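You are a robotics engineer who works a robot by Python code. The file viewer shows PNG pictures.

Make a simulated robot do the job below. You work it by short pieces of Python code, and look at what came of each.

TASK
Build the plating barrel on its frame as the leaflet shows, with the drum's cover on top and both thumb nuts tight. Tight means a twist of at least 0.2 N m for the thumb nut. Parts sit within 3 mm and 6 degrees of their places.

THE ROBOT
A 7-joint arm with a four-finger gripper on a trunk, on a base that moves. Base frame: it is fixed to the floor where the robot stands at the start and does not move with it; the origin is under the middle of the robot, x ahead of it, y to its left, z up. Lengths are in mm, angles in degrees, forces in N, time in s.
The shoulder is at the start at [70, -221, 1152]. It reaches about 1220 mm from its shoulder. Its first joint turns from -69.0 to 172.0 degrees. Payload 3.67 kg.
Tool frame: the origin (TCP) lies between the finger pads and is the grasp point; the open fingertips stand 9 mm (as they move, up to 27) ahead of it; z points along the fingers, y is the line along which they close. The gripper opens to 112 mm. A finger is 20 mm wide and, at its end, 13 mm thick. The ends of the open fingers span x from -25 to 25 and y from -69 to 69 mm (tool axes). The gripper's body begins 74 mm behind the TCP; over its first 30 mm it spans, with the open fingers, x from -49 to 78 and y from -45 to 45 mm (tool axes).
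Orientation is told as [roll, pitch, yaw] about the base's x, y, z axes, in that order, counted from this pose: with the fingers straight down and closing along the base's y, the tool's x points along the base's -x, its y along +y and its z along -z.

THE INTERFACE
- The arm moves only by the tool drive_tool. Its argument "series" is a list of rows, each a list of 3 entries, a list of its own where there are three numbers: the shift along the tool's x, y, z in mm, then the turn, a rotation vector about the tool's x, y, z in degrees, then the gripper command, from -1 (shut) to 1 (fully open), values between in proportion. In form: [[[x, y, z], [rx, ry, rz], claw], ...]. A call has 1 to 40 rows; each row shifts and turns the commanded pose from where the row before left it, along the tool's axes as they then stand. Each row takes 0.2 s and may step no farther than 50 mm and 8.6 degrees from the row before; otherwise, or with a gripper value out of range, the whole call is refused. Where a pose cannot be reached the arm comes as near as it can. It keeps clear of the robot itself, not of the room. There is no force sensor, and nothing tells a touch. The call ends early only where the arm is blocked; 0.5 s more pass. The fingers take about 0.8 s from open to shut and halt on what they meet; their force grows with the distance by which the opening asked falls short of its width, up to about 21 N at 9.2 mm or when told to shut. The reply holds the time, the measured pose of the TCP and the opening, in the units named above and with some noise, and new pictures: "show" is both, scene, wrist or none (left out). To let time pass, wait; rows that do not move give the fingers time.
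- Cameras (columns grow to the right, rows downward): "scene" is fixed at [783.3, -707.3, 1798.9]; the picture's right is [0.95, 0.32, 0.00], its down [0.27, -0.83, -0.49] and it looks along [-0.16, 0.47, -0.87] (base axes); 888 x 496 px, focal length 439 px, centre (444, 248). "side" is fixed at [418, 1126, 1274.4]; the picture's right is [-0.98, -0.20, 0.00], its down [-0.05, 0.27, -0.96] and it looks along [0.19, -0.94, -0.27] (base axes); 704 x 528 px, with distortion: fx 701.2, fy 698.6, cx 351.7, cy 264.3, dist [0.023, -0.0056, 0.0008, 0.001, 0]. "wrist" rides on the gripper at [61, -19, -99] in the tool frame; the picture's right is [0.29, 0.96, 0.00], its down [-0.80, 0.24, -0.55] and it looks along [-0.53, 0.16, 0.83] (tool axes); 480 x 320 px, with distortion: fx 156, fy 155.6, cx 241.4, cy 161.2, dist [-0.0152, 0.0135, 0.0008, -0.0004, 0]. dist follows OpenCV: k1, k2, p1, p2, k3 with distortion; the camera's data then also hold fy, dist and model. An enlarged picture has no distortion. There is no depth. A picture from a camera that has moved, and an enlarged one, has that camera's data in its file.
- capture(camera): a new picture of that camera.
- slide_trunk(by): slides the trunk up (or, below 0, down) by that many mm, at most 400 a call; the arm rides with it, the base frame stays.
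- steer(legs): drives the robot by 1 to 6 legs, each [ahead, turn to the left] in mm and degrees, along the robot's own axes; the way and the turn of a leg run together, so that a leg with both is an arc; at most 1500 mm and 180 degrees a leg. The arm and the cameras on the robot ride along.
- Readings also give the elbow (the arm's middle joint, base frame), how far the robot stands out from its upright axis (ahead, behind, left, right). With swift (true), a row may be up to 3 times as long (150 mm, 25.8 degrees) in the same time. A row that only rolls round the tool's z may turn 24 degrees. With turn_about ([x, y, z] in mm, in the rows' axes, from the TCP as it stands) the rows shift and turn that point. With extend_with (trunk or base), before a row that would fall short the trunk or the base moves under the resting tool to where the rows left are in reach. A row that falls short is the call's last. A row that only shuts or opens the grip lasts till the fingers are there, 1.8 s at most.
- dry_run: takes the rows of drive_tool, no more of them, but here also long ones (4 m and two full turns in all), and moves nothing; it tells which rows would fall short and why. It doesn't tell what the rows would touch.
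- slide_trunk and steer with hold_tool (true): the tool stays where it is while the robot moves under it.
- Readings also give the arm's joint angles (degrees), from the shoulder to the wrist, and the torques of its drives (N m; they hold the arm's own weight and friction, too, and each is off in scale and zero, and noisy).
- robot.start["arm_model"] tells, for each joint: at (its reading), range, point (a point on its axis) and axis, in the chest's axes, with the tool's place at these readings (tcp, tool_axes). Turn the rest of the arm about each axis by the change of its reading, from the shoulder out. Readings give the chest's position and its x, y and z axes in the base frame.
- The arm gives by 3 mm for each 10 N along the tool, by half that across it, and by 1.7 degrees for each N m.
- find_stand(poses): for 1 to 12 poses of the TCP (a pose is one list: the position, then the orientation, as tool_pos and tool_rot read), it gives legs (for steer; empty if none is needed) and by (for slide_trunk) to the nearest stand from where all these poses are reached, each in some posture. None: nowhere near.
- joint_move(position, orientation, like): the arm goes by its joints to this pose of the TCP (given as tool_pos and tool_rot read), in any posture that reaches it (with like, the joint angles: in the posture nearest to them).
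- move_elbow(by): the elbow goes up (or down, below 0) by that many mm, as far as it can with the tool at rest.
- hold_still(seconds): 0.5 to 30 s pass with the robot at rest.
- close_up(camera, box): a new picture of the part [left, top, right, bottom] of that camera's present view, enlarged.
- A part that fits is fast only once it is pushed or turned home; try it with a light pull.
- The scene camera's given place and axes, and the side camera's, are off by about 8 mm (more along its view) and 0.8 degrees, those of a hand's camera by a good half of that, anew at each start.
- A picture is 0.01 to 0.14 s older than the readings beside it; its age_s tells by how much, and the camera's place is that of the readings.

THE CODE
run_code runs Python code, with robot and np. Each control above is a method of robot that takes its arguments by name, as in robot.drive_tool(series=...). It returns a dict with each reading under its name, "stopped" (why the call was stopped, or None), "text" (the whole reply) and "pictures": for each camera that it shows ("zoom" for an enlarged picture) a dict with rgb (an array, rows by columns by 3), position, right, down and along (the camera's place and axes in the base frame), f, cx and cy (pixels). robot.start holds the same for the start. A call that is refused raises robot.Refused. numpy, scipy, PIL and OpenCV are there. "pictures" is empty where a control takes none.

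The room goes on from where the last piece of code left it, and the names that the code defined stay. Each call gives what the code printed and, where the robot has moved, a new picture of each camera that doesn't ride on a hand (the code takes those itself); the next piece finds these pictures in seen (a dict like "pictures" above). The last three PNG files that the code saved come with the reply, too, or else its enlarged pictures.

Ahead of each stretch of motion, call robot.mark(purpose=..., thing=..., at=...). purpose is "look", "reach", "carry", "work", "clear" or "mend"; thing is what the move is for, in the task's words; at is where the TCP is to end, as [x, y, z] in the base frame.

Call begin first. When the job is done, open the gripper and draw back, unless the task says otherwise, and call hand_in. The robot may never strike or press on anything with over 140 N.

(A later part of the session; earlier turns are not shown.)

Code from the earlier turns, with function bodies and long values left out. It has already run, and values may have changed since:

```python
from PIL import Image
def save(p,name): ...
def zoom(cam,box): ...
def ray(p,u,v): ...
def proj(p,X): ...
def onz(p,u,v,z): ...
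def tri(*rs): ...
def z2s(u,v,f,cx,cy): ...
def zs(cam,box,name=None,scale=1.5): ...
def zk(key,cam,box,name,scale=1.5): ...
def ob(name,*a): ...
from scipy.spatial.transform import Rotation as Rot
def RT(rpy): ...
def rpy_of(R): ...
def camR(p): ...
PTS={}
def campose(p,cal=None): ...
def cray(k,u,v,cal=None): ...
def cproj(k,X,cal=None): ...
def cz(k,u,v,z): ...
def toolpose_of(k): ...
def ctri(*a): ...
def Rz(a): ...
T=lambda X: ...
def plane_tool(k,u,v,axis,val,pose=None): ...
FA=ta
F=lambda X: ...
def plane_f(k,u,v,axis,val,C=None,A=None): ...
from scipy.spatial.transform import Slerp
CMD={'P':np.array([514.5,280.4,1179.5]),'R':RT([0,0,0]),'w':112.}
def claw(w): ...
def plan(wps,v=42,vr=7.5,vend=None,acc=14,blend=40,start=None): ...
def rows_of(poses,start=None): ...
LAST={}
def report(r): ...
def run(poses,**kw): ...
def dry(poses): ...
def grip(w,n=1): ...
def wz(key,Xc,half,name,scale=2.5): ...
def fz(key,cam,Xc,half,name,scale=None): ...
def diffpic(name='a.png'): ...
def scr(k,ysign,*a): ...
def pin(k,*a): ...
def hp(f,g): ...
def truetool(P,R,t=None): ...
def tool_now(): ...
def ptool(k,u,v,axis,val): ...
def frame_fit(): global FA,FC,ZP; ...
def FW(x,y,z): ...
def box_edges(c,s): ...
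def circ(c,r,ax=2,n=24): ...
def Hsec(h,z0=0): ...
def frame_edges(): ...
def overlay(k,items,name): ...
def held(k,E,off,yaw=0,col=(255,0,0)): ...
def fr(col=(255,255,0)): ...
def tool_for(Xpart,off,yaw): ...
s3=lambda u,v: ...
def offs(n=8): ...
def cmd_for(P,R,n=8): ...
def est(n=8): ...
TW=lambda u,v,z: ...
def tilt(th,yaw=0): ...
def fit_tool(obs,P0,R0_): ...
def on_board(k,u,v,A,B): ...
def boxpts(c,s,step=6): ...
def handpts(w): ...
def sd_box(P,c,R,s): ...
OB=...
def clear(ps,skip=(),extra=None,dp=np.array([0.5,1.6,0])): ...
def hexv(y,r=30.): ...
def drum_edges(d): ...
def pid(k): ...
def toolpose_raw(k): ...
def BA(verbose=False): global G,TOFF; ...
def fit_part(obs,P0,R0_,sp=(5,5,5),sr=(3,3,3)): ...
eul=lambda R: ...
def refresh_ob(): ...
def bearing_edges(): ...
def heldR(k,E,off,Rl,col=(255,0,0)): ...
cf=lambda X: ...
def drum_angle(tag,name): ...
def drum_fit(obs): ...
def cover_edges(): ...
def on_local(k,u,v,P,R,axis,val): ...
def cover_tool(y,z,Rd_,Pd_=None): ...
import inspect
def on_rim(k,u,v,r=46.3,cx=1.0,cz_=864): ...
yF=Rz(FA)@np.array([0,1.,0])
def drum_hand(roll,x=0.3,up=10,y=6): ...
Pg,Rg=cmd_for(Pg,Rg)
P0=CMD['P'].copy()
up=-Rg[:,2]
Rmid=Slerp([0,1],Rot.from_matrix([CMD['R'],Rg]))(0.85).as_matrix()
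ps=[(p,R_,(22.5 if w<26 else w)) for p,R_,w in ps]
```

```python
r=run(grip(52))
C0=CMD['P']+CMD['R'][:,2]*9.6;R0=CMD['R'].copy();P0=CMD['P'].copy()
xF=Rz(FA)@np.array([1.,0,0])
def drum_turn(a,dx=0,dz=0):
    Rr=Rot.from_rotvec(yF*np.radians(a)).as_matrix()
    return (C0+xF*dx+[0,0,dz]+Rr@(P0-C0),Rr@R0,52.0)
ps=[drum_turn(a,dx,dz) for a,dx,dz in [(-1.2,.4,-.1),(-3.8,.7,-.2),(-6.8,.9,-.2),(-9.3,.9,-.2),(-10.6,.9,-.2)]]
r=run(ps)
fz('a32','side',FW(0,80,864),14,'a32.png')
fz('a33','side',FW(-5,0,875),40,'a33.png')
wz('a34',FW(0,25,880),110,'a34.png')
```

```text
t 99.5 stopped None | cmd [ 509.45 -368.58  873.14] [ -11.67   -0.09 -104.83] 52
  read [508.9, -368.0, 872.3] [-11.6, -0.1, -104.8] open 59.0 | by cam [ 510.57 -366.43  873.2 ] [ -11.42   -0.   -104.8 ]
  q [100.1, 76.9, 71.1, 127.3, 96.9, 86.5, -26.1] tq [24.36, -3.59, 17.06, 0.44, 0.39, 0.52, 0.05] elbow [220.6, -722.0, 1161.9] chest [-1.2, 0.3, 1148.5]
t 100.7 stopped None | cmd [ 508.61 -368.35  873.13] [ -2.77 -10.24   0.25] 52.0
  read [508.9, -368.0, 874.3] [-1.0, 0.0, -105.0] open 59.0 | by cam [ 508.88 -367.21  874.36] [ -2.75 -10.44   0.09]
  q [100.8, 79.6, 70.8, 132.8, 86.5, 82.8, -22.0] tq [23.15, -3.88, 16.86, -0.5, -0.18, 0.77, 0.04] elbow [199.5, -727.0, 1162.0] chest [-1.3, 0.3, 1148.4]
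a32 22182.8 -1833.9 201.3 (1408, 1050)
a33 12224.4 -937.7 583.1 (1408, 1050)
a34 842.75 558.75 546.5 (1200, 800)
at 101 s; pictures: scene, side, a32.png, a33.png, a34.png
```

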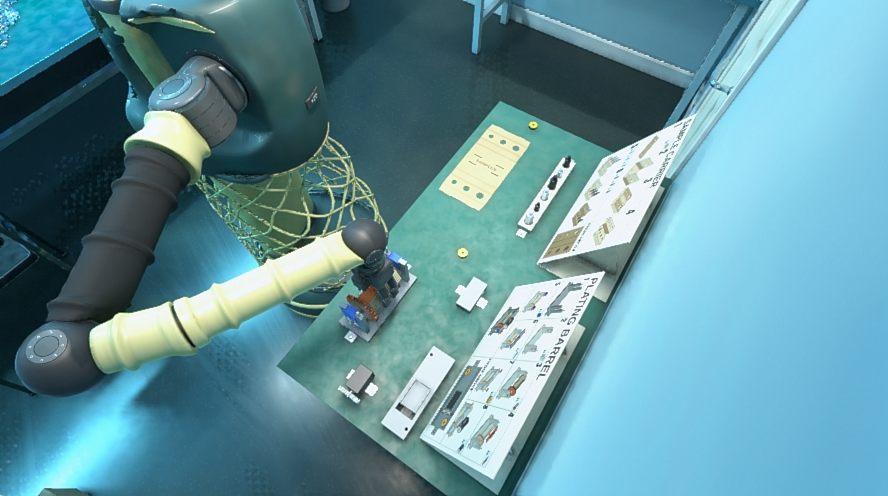

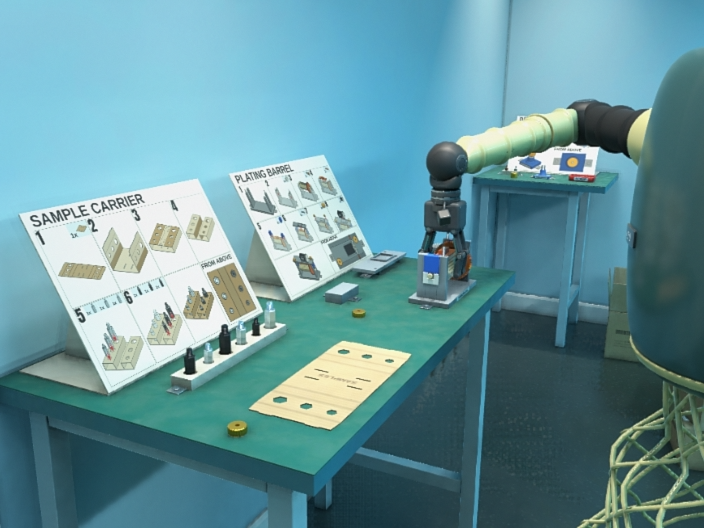

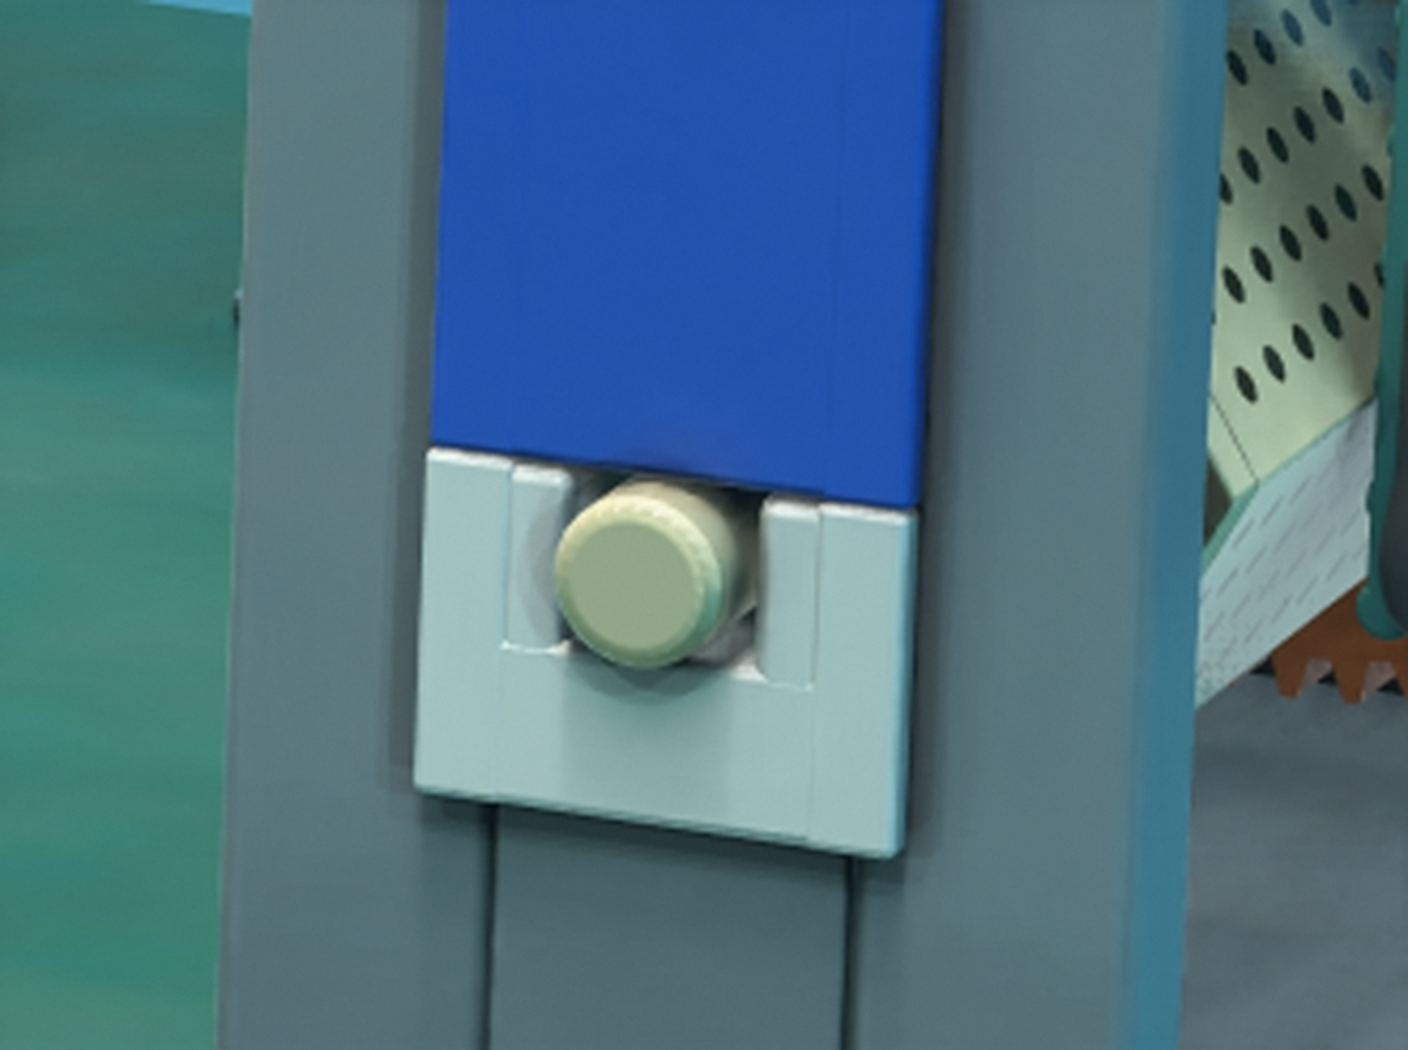

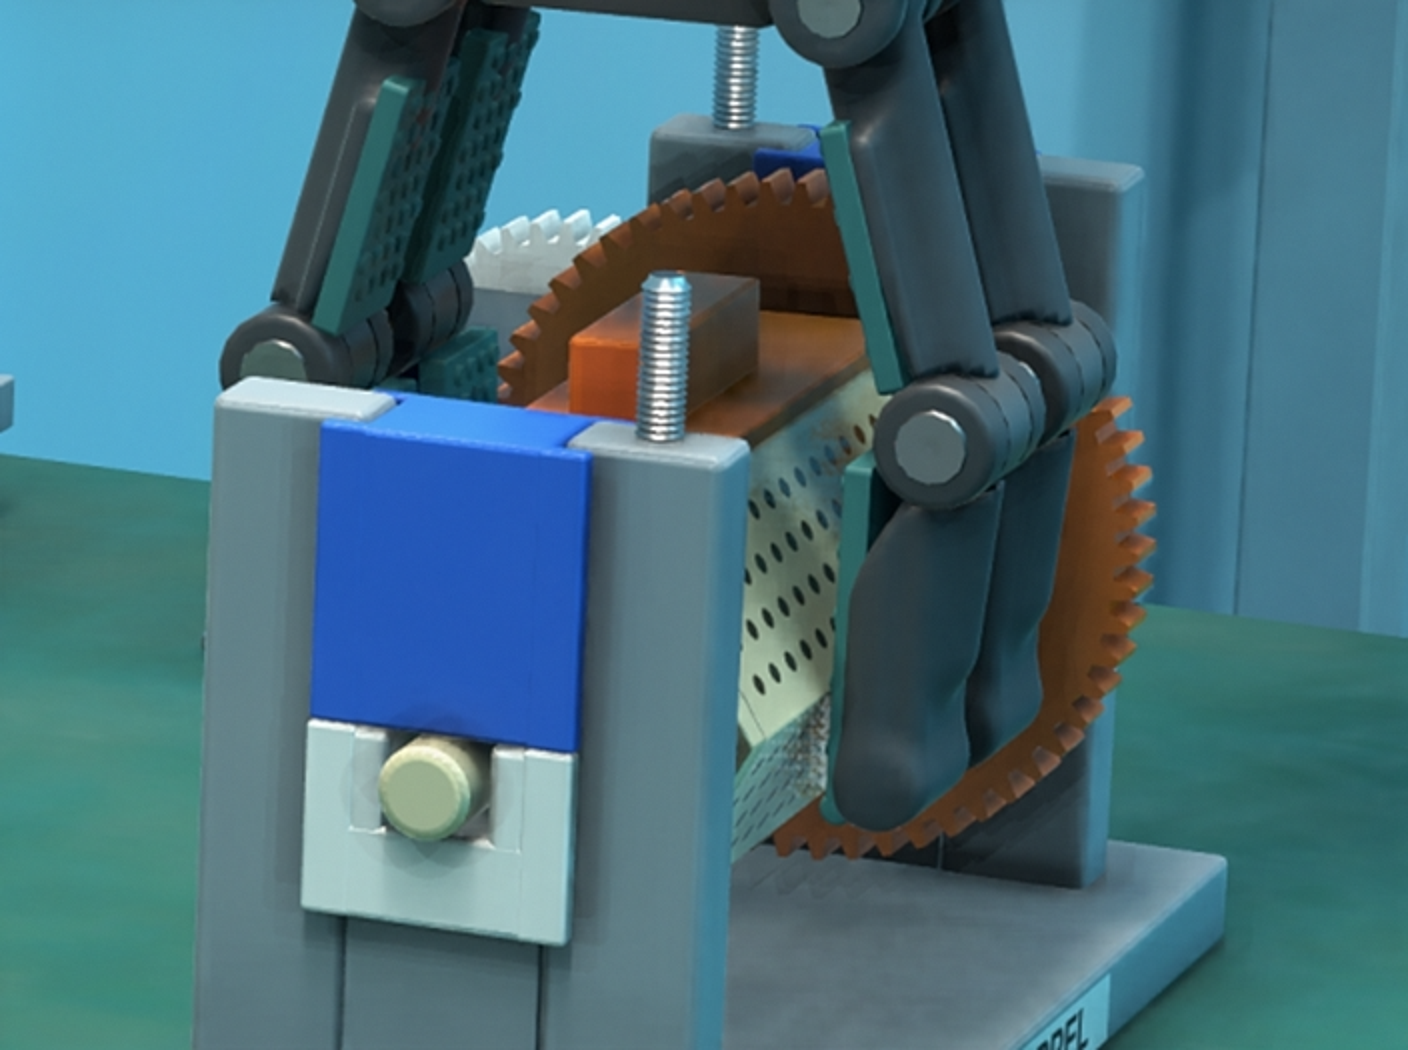

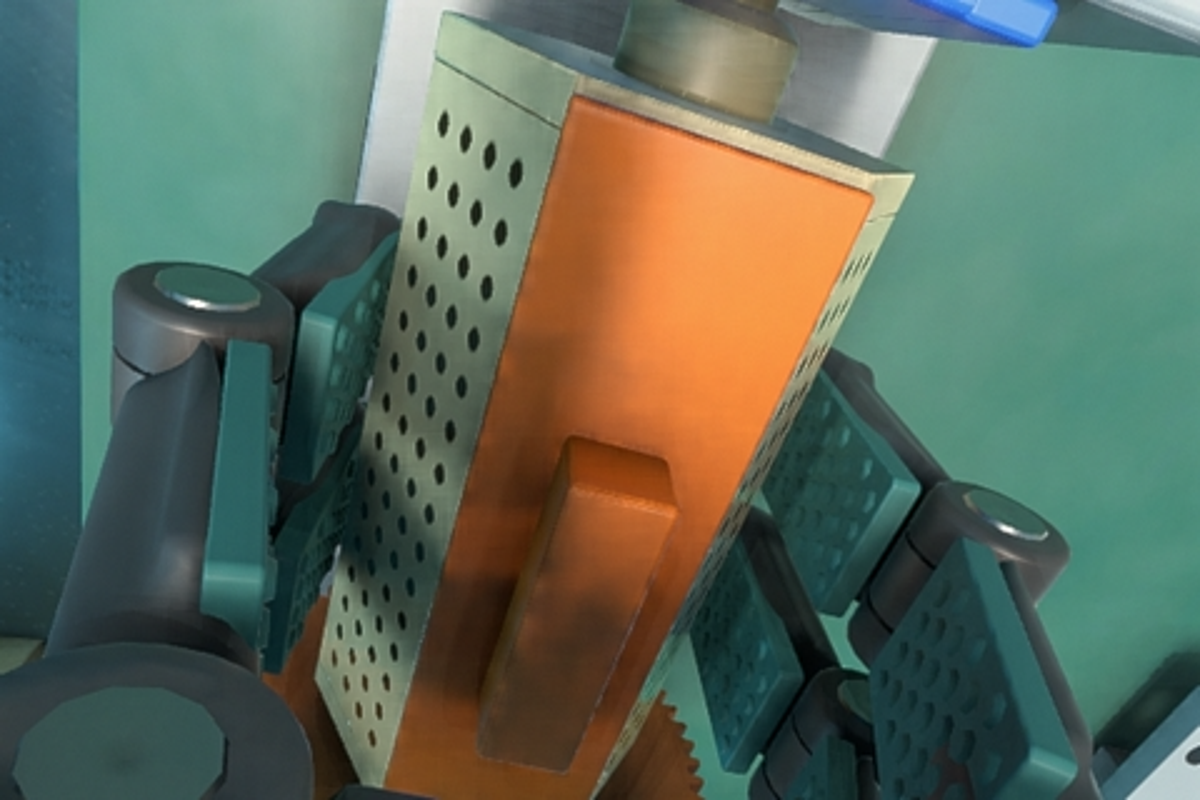

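```python
Rd0=R0.copy();Pd0=P0.copy();Cd0=C0.copy()
R0=np.diag([-1.,1,-1])
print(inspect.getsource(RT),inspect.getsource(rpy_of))
import types,builtins
used=set()
for n,f in list(globals().items()):
    if isinstance(f,types.FunctionType) and f.__globals__ is globals():
        stack=[f.__code__]
        while stack:
            c=stack.pop()
            for nm in c.co_names:
                if nm in globals() and not isinstance(globals()[nm],(types.FunctionType,types.ModuleType,type)): used.add(nm)
            stack+=[k for k in c.co_consts if isinstance(k,types.CodeType)]
print(sorted(used))
print(rpy_of(CMD['R']))
def drum_turn(a,dx=0,dz=0,w=52.0):
    Rr=Rot.from_rotvec(yF*np.radians(a)).as_matrix()
    return (Cd0+xF*dx+[0,0,dz]+Rr@(Pd0-Cd0),Rr@Rd0,w)
r=run([drum_turn(-10.2,0.7,-1.0)])
fz('a35','side',FW(0,80,864),14,'a35.png')
```

```text
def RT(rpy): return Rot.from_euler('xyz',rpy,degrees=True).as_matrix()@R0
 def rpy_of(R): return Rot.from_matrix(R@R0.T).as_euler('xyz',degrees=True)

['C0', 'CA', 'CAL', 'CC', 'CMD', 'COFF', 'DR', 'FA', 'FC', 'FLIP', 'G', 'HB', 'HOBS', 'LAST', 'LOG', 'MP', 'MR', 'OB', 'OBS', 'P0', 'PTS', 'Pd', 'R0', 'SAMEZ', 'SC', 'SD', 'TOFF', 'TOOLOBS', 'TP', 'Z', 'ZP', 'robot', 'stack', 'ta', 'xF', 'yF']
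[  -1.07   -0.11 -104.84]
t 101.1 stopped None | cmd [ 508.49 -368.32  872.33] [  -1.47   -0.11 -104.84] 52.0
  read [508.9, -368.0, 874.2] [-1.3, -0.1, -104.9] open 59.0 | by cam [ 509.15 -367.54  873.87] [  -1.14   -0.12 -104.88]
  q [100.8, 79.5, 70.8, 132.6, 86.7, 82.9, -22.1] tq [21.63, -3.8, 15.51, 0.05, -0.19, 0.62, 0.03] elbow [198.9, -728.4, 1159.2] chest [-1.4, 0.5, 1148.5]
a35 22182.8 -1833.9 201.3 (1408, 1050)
at 101 s; pictures: scene, side, a35.png
```

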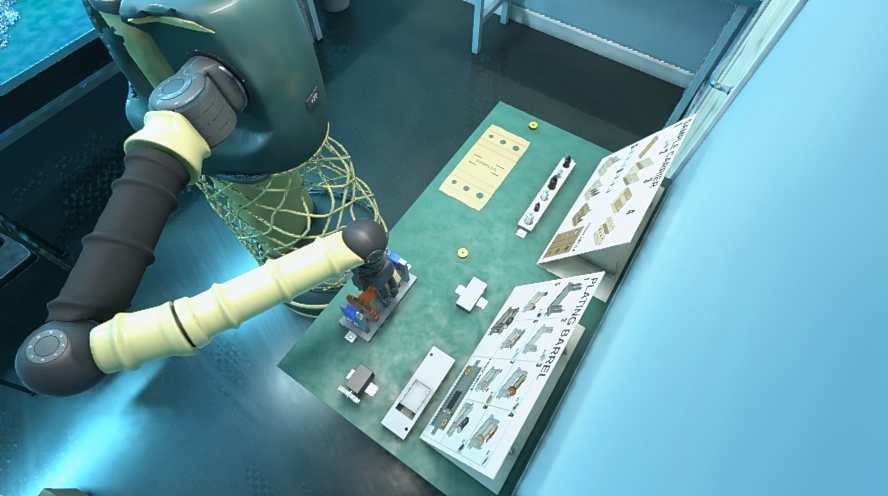

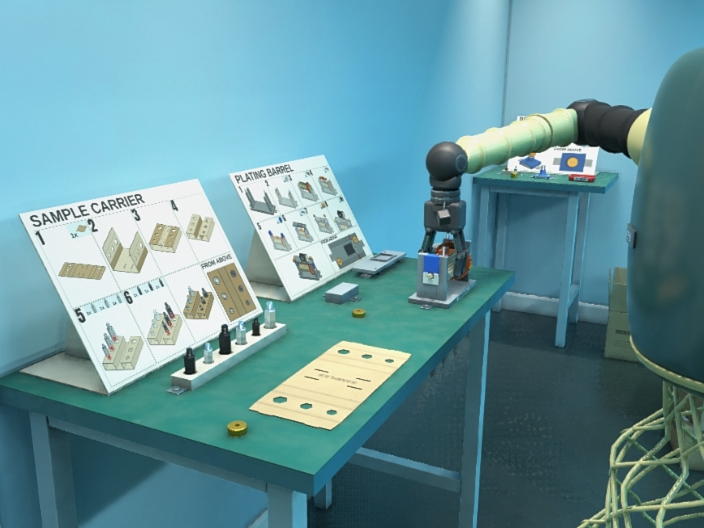

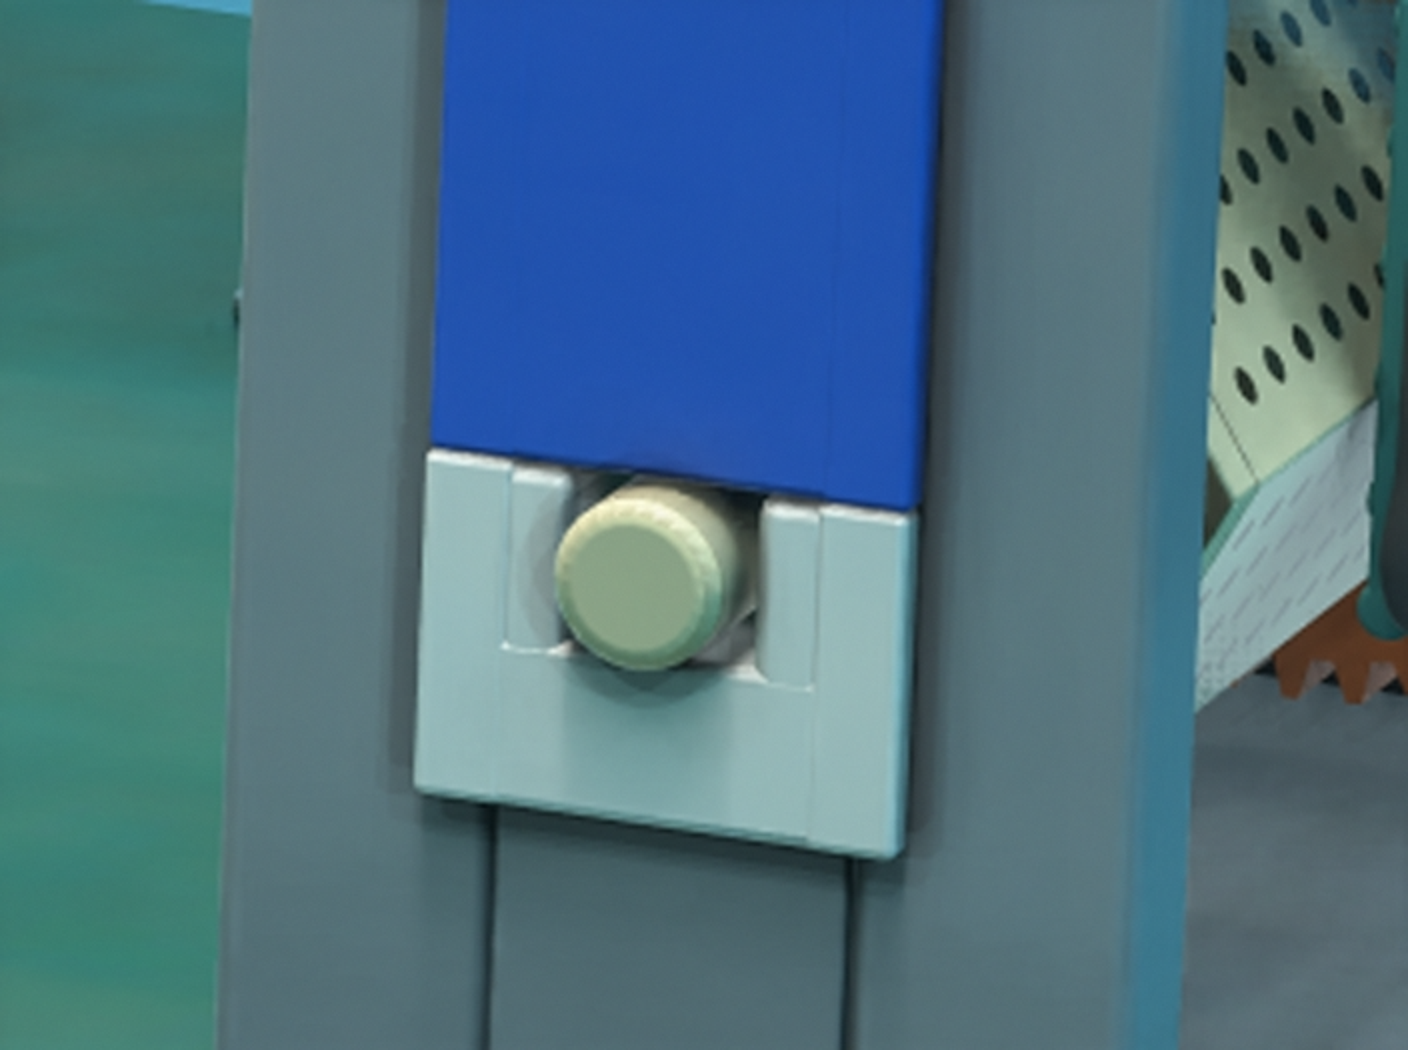

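```python
def users(nm):
    out=[]
    for n,f in list(globals().items()):
        if isinstance(f,types.FunctionType) and f.__globals__ is globals():
            st_=[f.__code__]
            while st_:
                c=st_.pop()
                if nm in c.co_names: out.append(n)
                st_+=[k for k in c.co_consts if isinstance(k,types.CodeType)]
    return out
print(users('C0'),users('P0'))
robot.mark(purpose='clear',thing='drum',at=est()[0].tolist())
r=run(grip(74))
fz('a36','side',FW(0,80,864),14,'a36.png')
import time
time.sleep(2.5)
fz('a37','side',FW(0,80,864),14,'a37.png')
```

```text
[] []
t 101.8 stopped None | cmd [ 508.49 -368.32  872.33] [  -1.47   -0.11 -104.84] 74
  read [510.1, -367.6, 871.3] [-1.4, 0.0, -105.0] open 74.0 | by cam [ 508.05 -366.76  872.2 ] [  -1.28    0.   -104.99]
  q [100.7, 79.5, 70.7, 132.5, 86.7, 82.8, -22.2] tq [21.93, -4.72, 16.9, 1.49, 0.33, 0.32, 0.05] elbow [198.9, -728.4, 1159.2] chest [-1.2, 0.4, 1148.4]
a36 22182.8 -1833.9 201.3 (1408, 1050)
a37 22182.8 -1833.9 201.3 (1408, 1050)
at 102 s; pictures: scene, side, a36.png, a37.png
```

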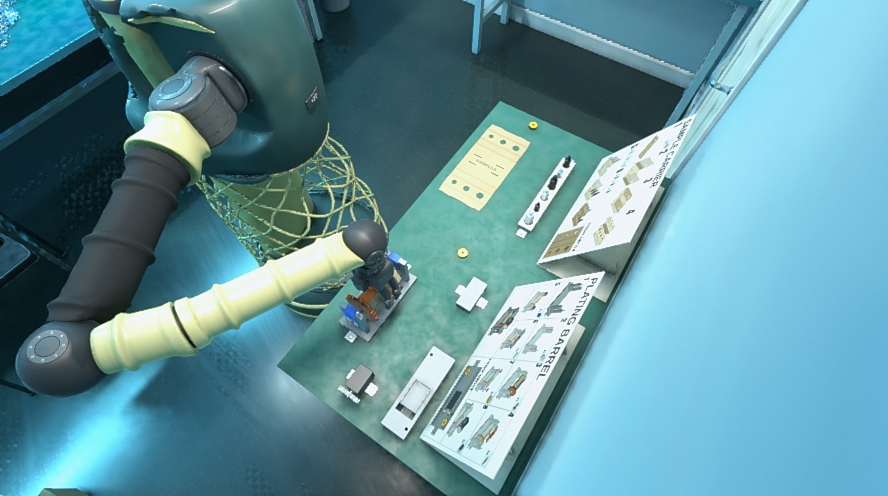

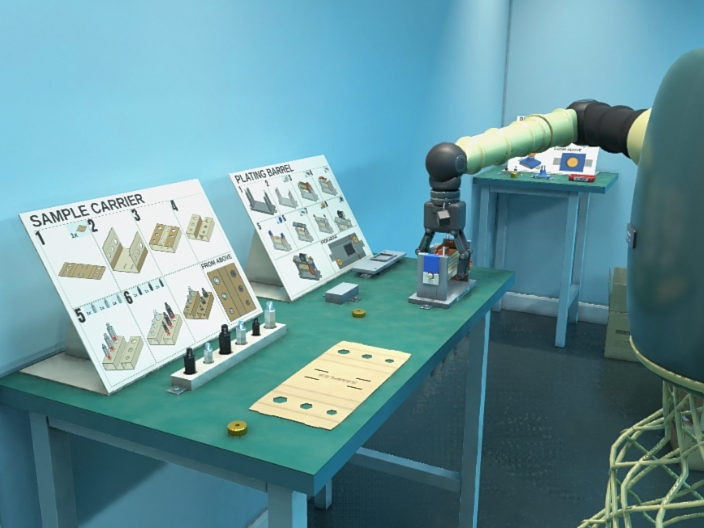

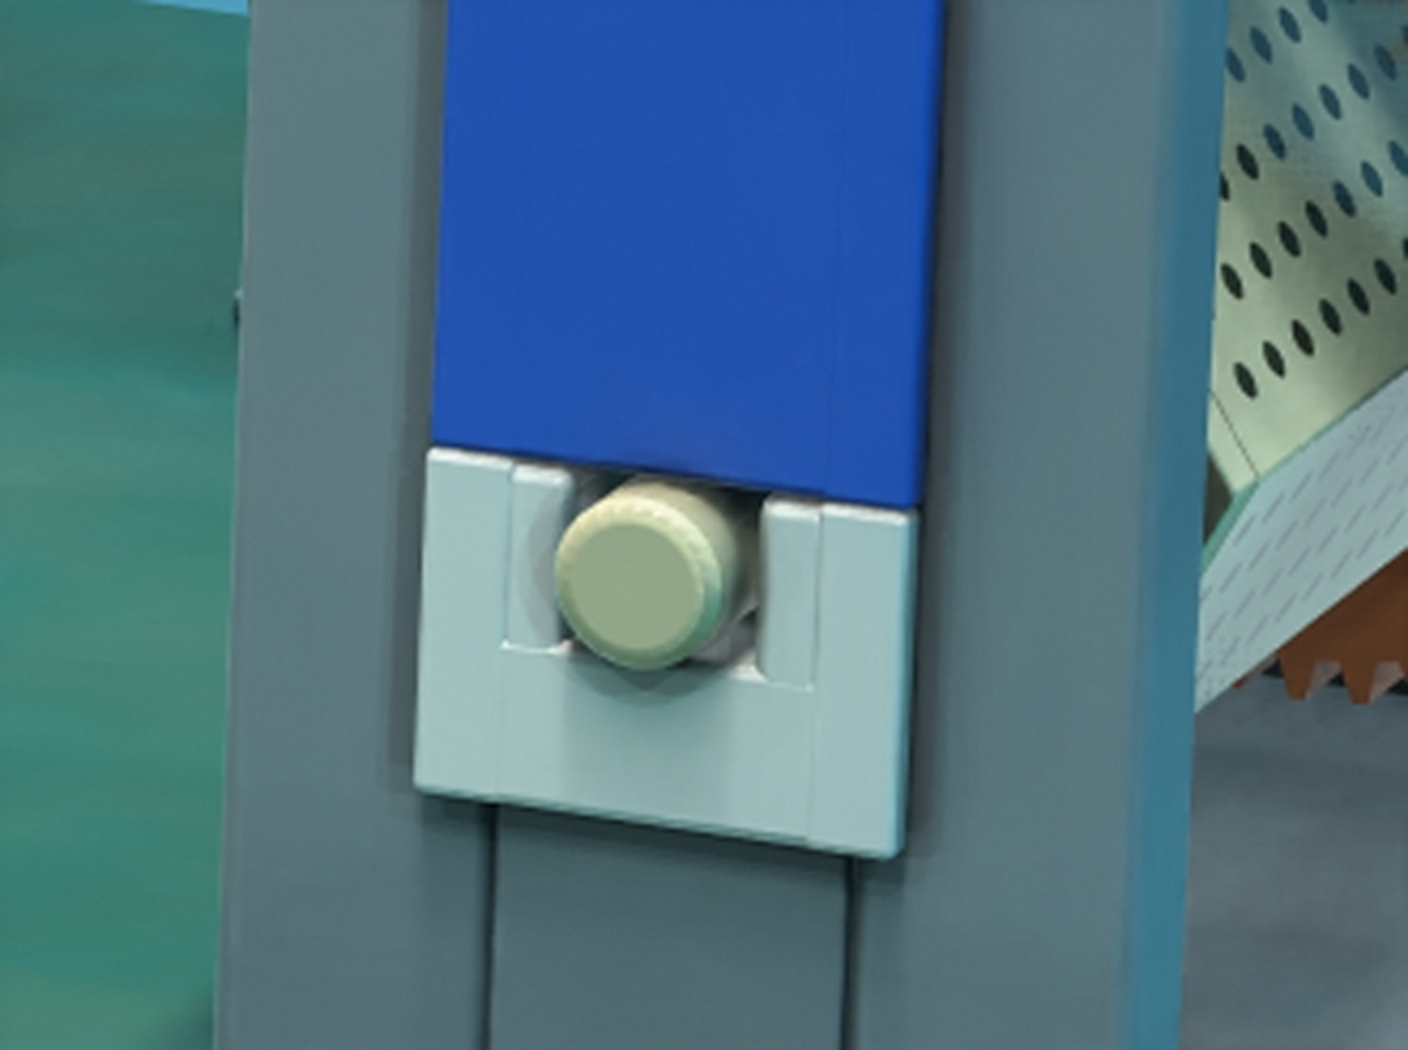

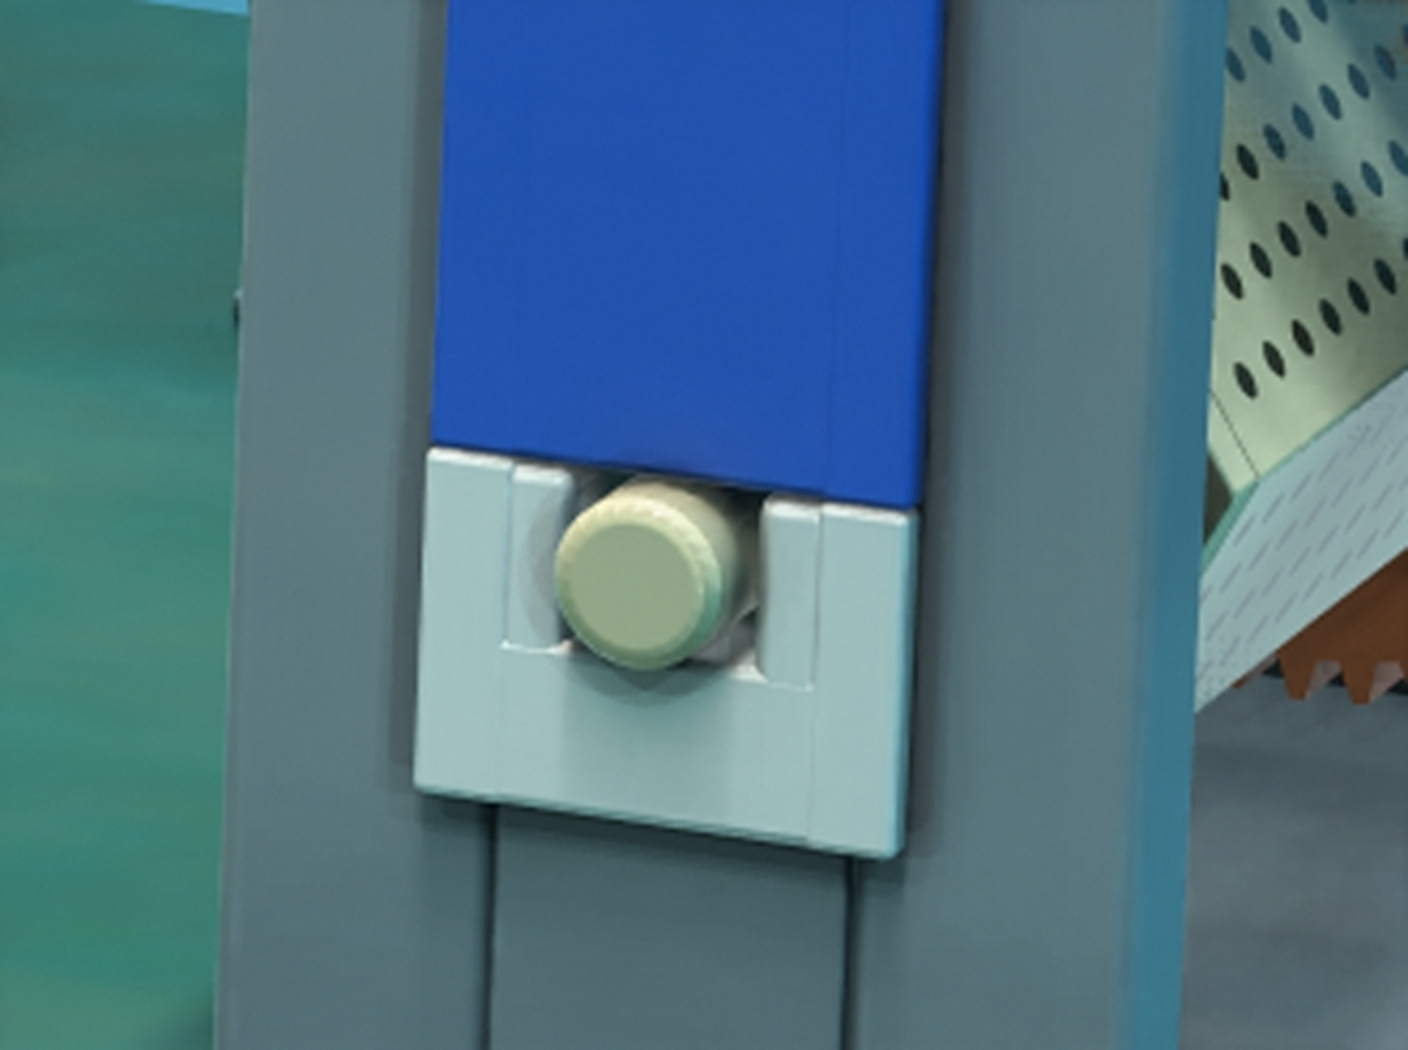

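```python
fz('b1','scene',np.array([655,-555,820]),75,'b1.png')
fz('b2','side',np.array([660,-550,820]),45,'b2.png')
zk('b3','scene',[415,330,545,475],'b3.png',1.5)
```

```text
b1 3886.2000000000003 976.3000000000001 -885.5 (1332, 744)
b2 10788.8 176.9 591.7 (1408, 1050)
b3 2251.3500000000004 481.59999999999997 -420.5 (1332, 744)
at 102 s; pictures: b1.png, b2.png, b3.png
```

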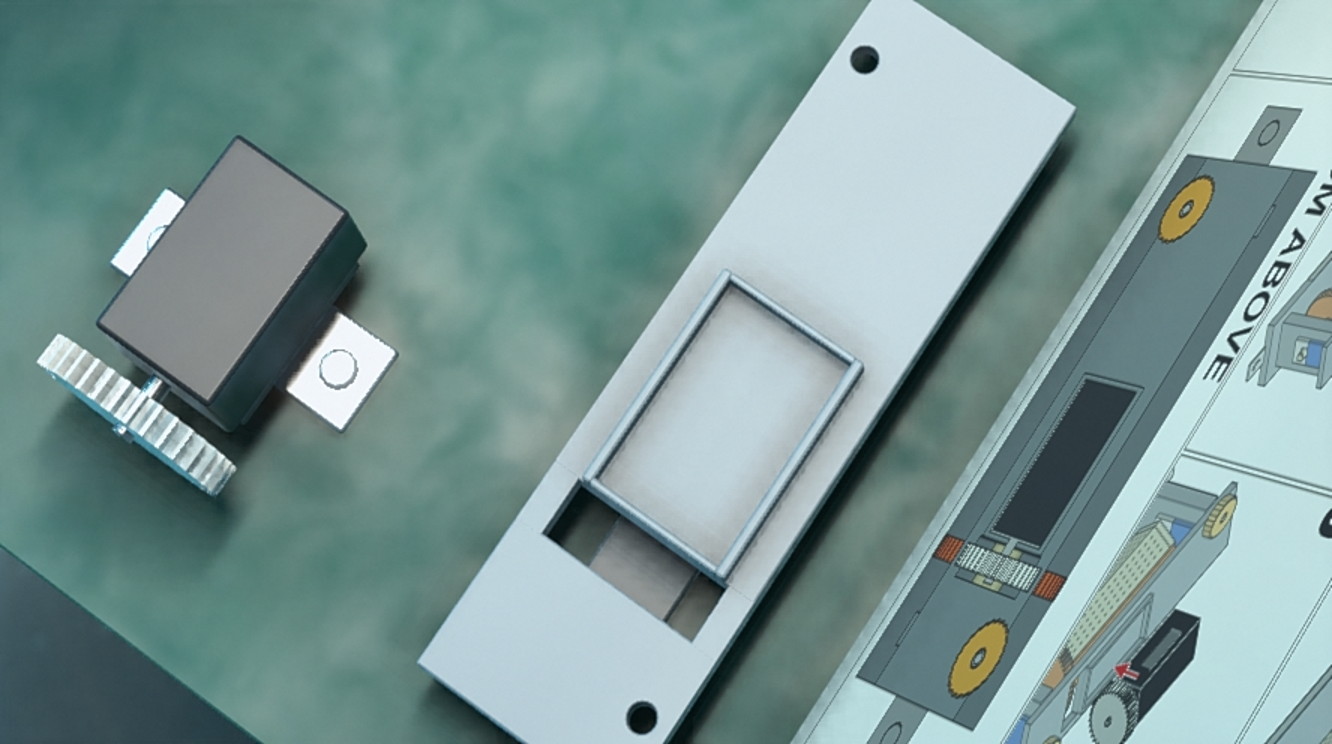

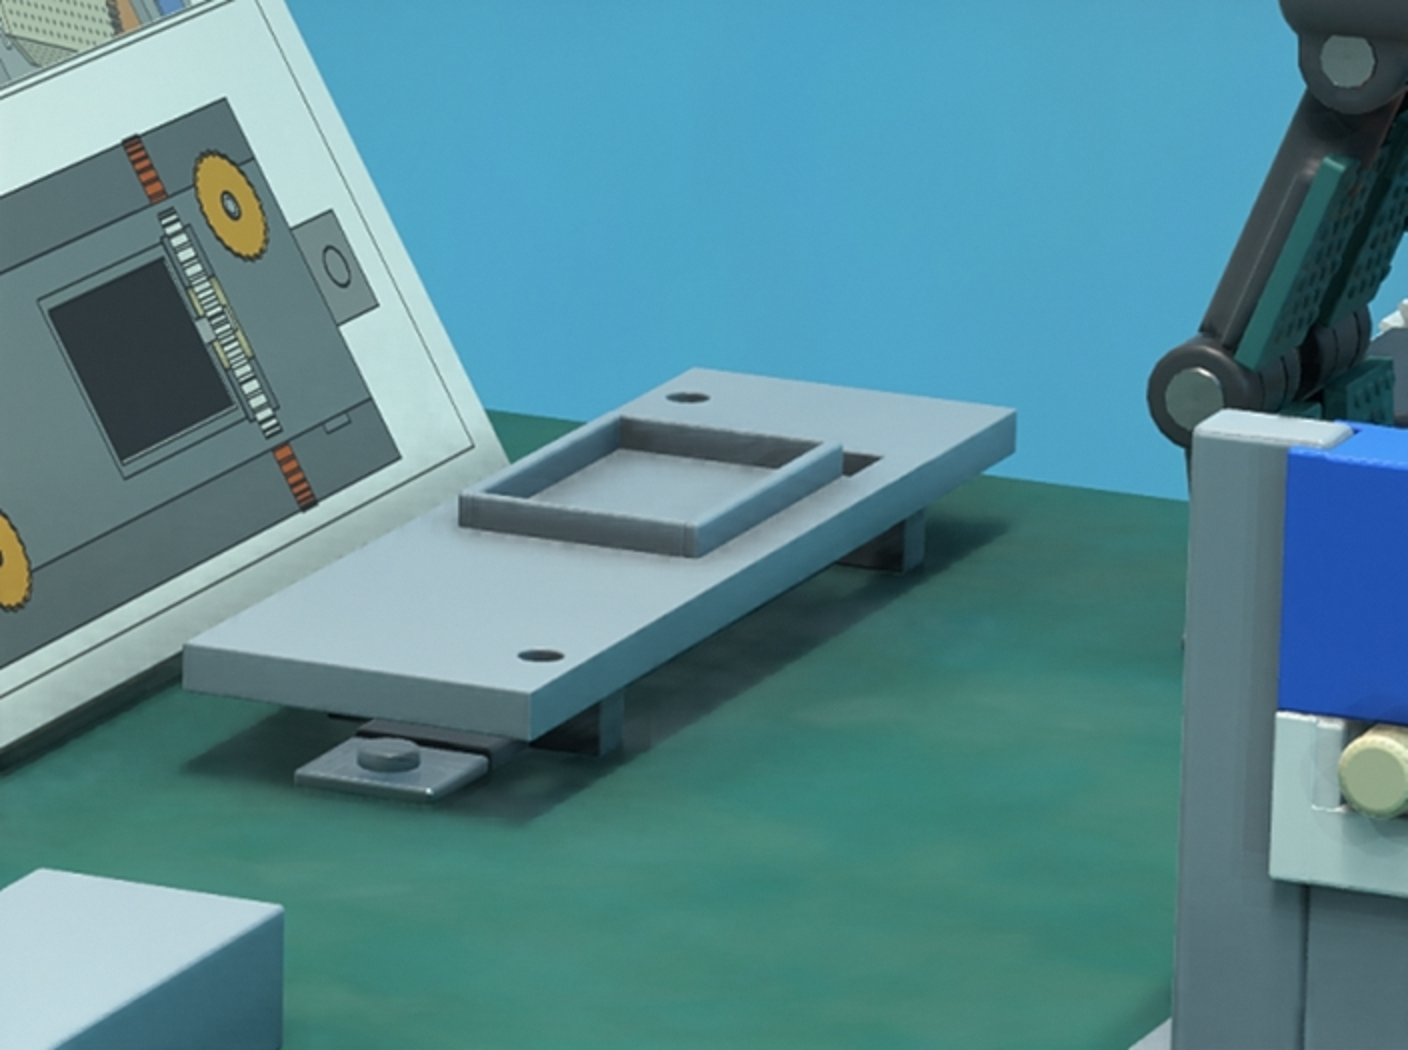

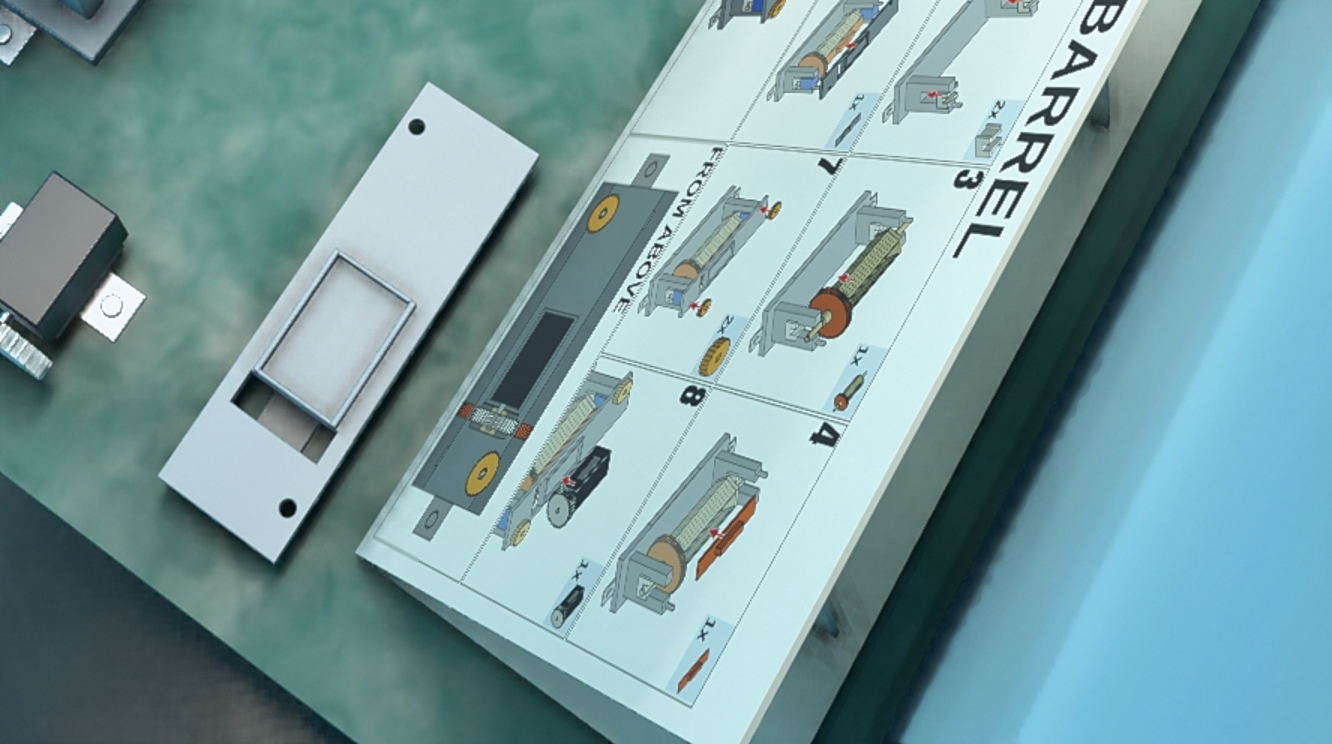

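```python
pairs={'nl':((430,82),(529,692)),'fl':((538,157),(184,645)),'nr':((160,477),(1016,410)),'fr':((275,563),(695,368)),'hL':((416,126.5),(541,656)),'hR':((288,508),(688,398))}
BP={}
for n,(a,b) in pairs.items():
    o1,d1=cray('b3',*a);o2,d2=cray('b2',*b)
    A_=np.stack([d1,-d2],1);t_=np.linalg.lstsq(A_,o2-o1,rcond=None)[0];X1=o1+d1*t_[0];X2=o2+d2*t_[1]
    BP[n]=(X1+X2)/2;print(n,BP[n],np.linalg.norm(X1-X2))
BC=np.mean([BP[k] for k in('nl','fl','nr','fr')],0)
dv=(BP['nl']+BP['fl']-BP['nr']-BP['fr'])/2;BAng=np.degrees(np.arctan2(dv[1],dv[0]))-90
print(BC,BAng,np.linalg.norm(dv))
BL=lambda X:Rz(-BAng)@(X-BC)
for n in BP: print(n,BL(BP[n]))
for n,u,v,dz in [('slot nl',582,478,0),('slot nr',542,533,0),('slot fr',693,640,0),('slot fl',729,586,0),('pock nl out',726,268,5),('pock fl out',864,367,5),('pock nr out',582,479,5),('pock fr out',722,582,5),('hL',864,59,0),('hR',642,718,0),('hL edge',879,59,0),('hL edge',849,59,0)]:
    print(n,BL(cz('b1',u,v,BC[2]+dz)))
print('thick',plane_f('b2',528,740,1,100,BC*[1,1,0],BAng),plane_f('b2',529,692,1,100,BC*[1,1,0],BAng))
print('rim',plane_f('b2',696,527,0,-20.5,BC*[1,1,0],BAng),plane_f('b2',696,556,0,-20.5,BC*[1,1,0],BAng))
```

```text
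nl [ 673.8  -443.64  821.73] 0.37555679525957625
fl [ 730.7  -459.99  821.03] 0.543561521853377
nr [ 622.44 -636.62  821.34] 0.7795071749067163
fr [ 679.7  -652.01  821.47] 0.3789244872951648
hL [ 674.97 -464.61  821.68] 0.500891231888172
hR [ 677.46 -630.8   821.57] 0.053707583525183476
[ 676.66 -548.06  821.39] -14.887723167212997 199.1883087110217
nl [-29.6  100.19   0.34]
fl [29.6  99.   -0.36]
nr [-29.64 -99.51  -0.06]
fr [ 29.64 -99.67   0.08]
hL [-23.08  80.22   0.29]
hR [ 22.03 -79.75   0.18]
slot nl [-22.39 -43.59   0.  ]
slot nr [-22.91 -59.34   0.  ]
slot fr [ 22.04 -58.95   0.  ]
slot fl [ 22.17 -44.13   0.  ]
pock nl out [-21.32  16.51   5.  ]
pock fl out [21.07 15.73  5.  ]
pock nr out [-21.39 -44.22   5.  ]
pock fr out [ 20.88 -44.75   5.  ]
hL [-23.11  80.25   0.  ]
hR [ 22.06 -79.91   0.  ]
hL edge [-19.88  82.39   0.  ]
hL edge [-26.34  78.11   0.  ]
thick [-29.72 100.   814.02] [-29.72 100.   821.71]
rim [-20.5   14.85 826.67] [-20.5   14.56 821.77]
at 102 s; pictures: none, as the robot has not moved
```

```python
BW=lambda x,y,z:BC*[1,1,0]+Rz(BAng)@np.array([x,y,0.])+[0,0,z]
OB['bridge']=(BW(0,0,817.6),Rz(BAng),(59.3,199.5,7.8))
mc=(PTS['mo_nl']+PTS['mo_fr'])/2
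OB['motor']=(np.array([mc[0],mc[1],824])+Rz(-15)@np.array([0,-8,0]),Rz(-15),(58,75,66))
OB['postsL']=(FW(0,80,859.72),Rz(FA),(65,18.5,96));OB['postsR']=(FW(0,-80,859.72),Rz(FA),(65,18.5,96))
OB['drumF']=(FW(0.5,8,864.1),Rz(FA),(59.4,105,52))
Pb,Rb=cmd_for(BW(0,5,832.7),[0,0,BAng-90])
P_=CMD['P'].copy()
ps=plan([(P_+[0,0,92],Rb,74),(Pb+Rz(FA)@np.array([-55,25,130]),Rb,74),(Pb+[0,0,55],Rb,74),(Pb,Rb,74,16)],v=46,blend=45)
clear(ps,dp=np.array([0,1.0,0.5]));dry(ps)
for p in ps: print(F(p[0]),rpy_of(p[1]),round(p[2],1))
```

```text
clear {'PB': (6.8, 13), 'table': (12.3, 13), 'studR': (21.1, 4), 'drumF': (6.6, 0), 'gearF': (28.9, 0), 'coverF': (21.2, 0), 'bridge': (6.9, 13)}
14 rows; every row is in reach
[  1.41   5.13 885.9 ] [  -1.29   -0.1  -104.84] 74.0
[  1.41   5.13 912.9 ] [  -0.92   -0.07 -104.84] 74.0
[  6.02   2.1  947.58] [  -0.44   -0.03 -104.84] 74.0
[ 30.01 -13.65 963.6 ] [  -0.22   -0.01 -104.84] 74.0
[ 67.38 -38.19 963.44] [  -0.21   -0.01 -104.84] 74.0
[105.04 -62.92 962.93] [  -0.21   -0.01 -104.84] 74.0
[141.54 -86.39 959.08] [  -0.21   -0.01 -104.84] 74.0
[ 172.32 -103.6   938.63] [  -0.21   -0.01 -104.84] 74.0
[ 194.66 -113.96  909.46] [  -0.21   -0.01 -104.84] 74.0
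[ 206.4  -119.29  888.85] [  -0.21   -0.01 -104.84] 74.0
[ 210.11 -120.98  874.33] [  -0.21   -0.01 -104.84] 74.0
[ 210.96 -121.36  858.99] [  -0.21   -0.01 -104.84] 74.0
[ 210.96 -121.36  843.32] [  -0.21   -0.01 -104.84] 74.0
[ 210.96 -121.36  832.23] [  -0.21   -0.01 -104.84] 74.0
at 102 s; pictures: scene, side
```

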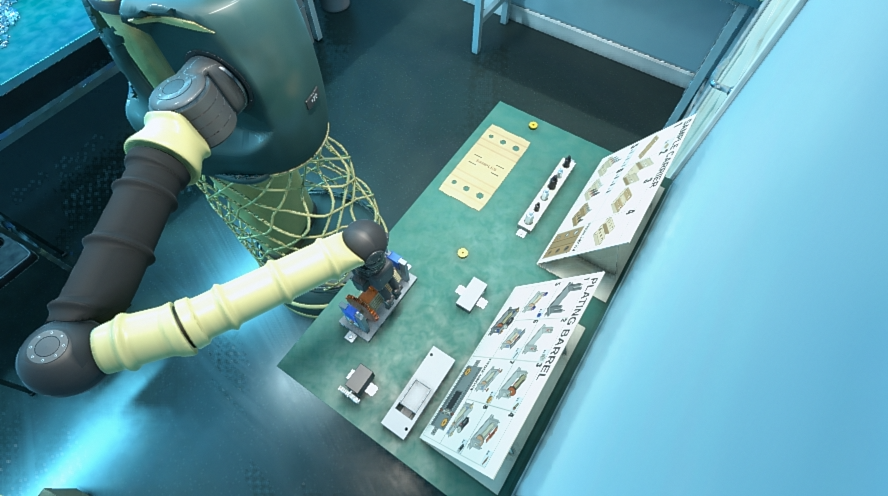

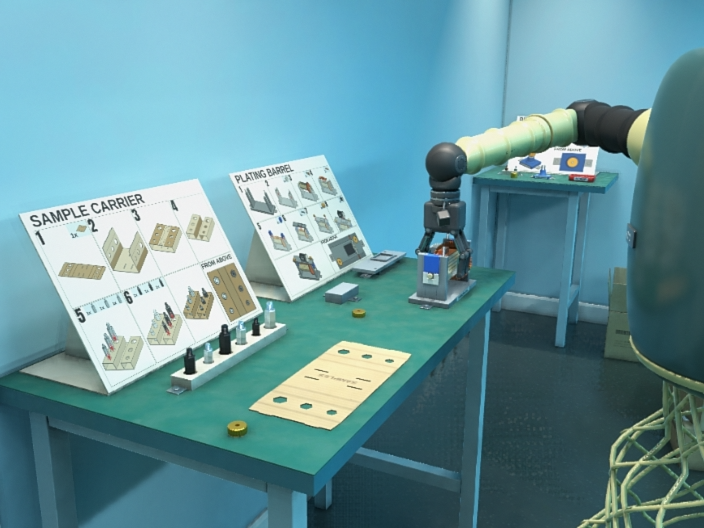

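```python
ps=[(p,R_,(74.0 if i<4 else 70.5)) for i,(p,R_,w) in enumerate(ps)]
robot.mark(purpose='reach',thing='bridge',at=BW(0,5,832.7).tolist())
r=run(ps)
w=LAST['w'];Image.fromarray(w['rgb']).resize((1200,800),Image.BICUBIC).save('b4.png')
fz('b5','side',np.array([675,-550,830]),40,'b5.png')
fz('b6','side',FW(-10,0,875),34,'b6.png')
print(BL(est()[0]),BL(tool_now()[0]))
```

```text
t 105.1 stopped None | cmd [ 678.3  -544.61  832.23] [  -0.21   -0.01 -104.84] 70.5
  read [678.2, -544.9, 831.7] [-0.3, 0.1, -105.1] open 70.0 | by cam [ 679.56 -543.51  831.48] [  -0.17    0.15 -104.99]
  q [99.1, 74.5, 68.4, 100.6, 90.2, 77.1, -49.5] tq [30.86, -4.23, 20.06, 0.37, 0.32, 0.24, 0.08] elbow [240.7, -715.5, 1161.3] chest [-0.8, -2.3, 1148.5]
b5 12224.4 193.5 670.3 (1408, 1050)
b6 14390.8 -1290.3 583.1 (1408, 1050)
[ 0.16  4.94 11.13] [ 0.95  5.11 10.08]
at 105 s; pictures: scene, side, b4.png, b5.png, b6.png
```

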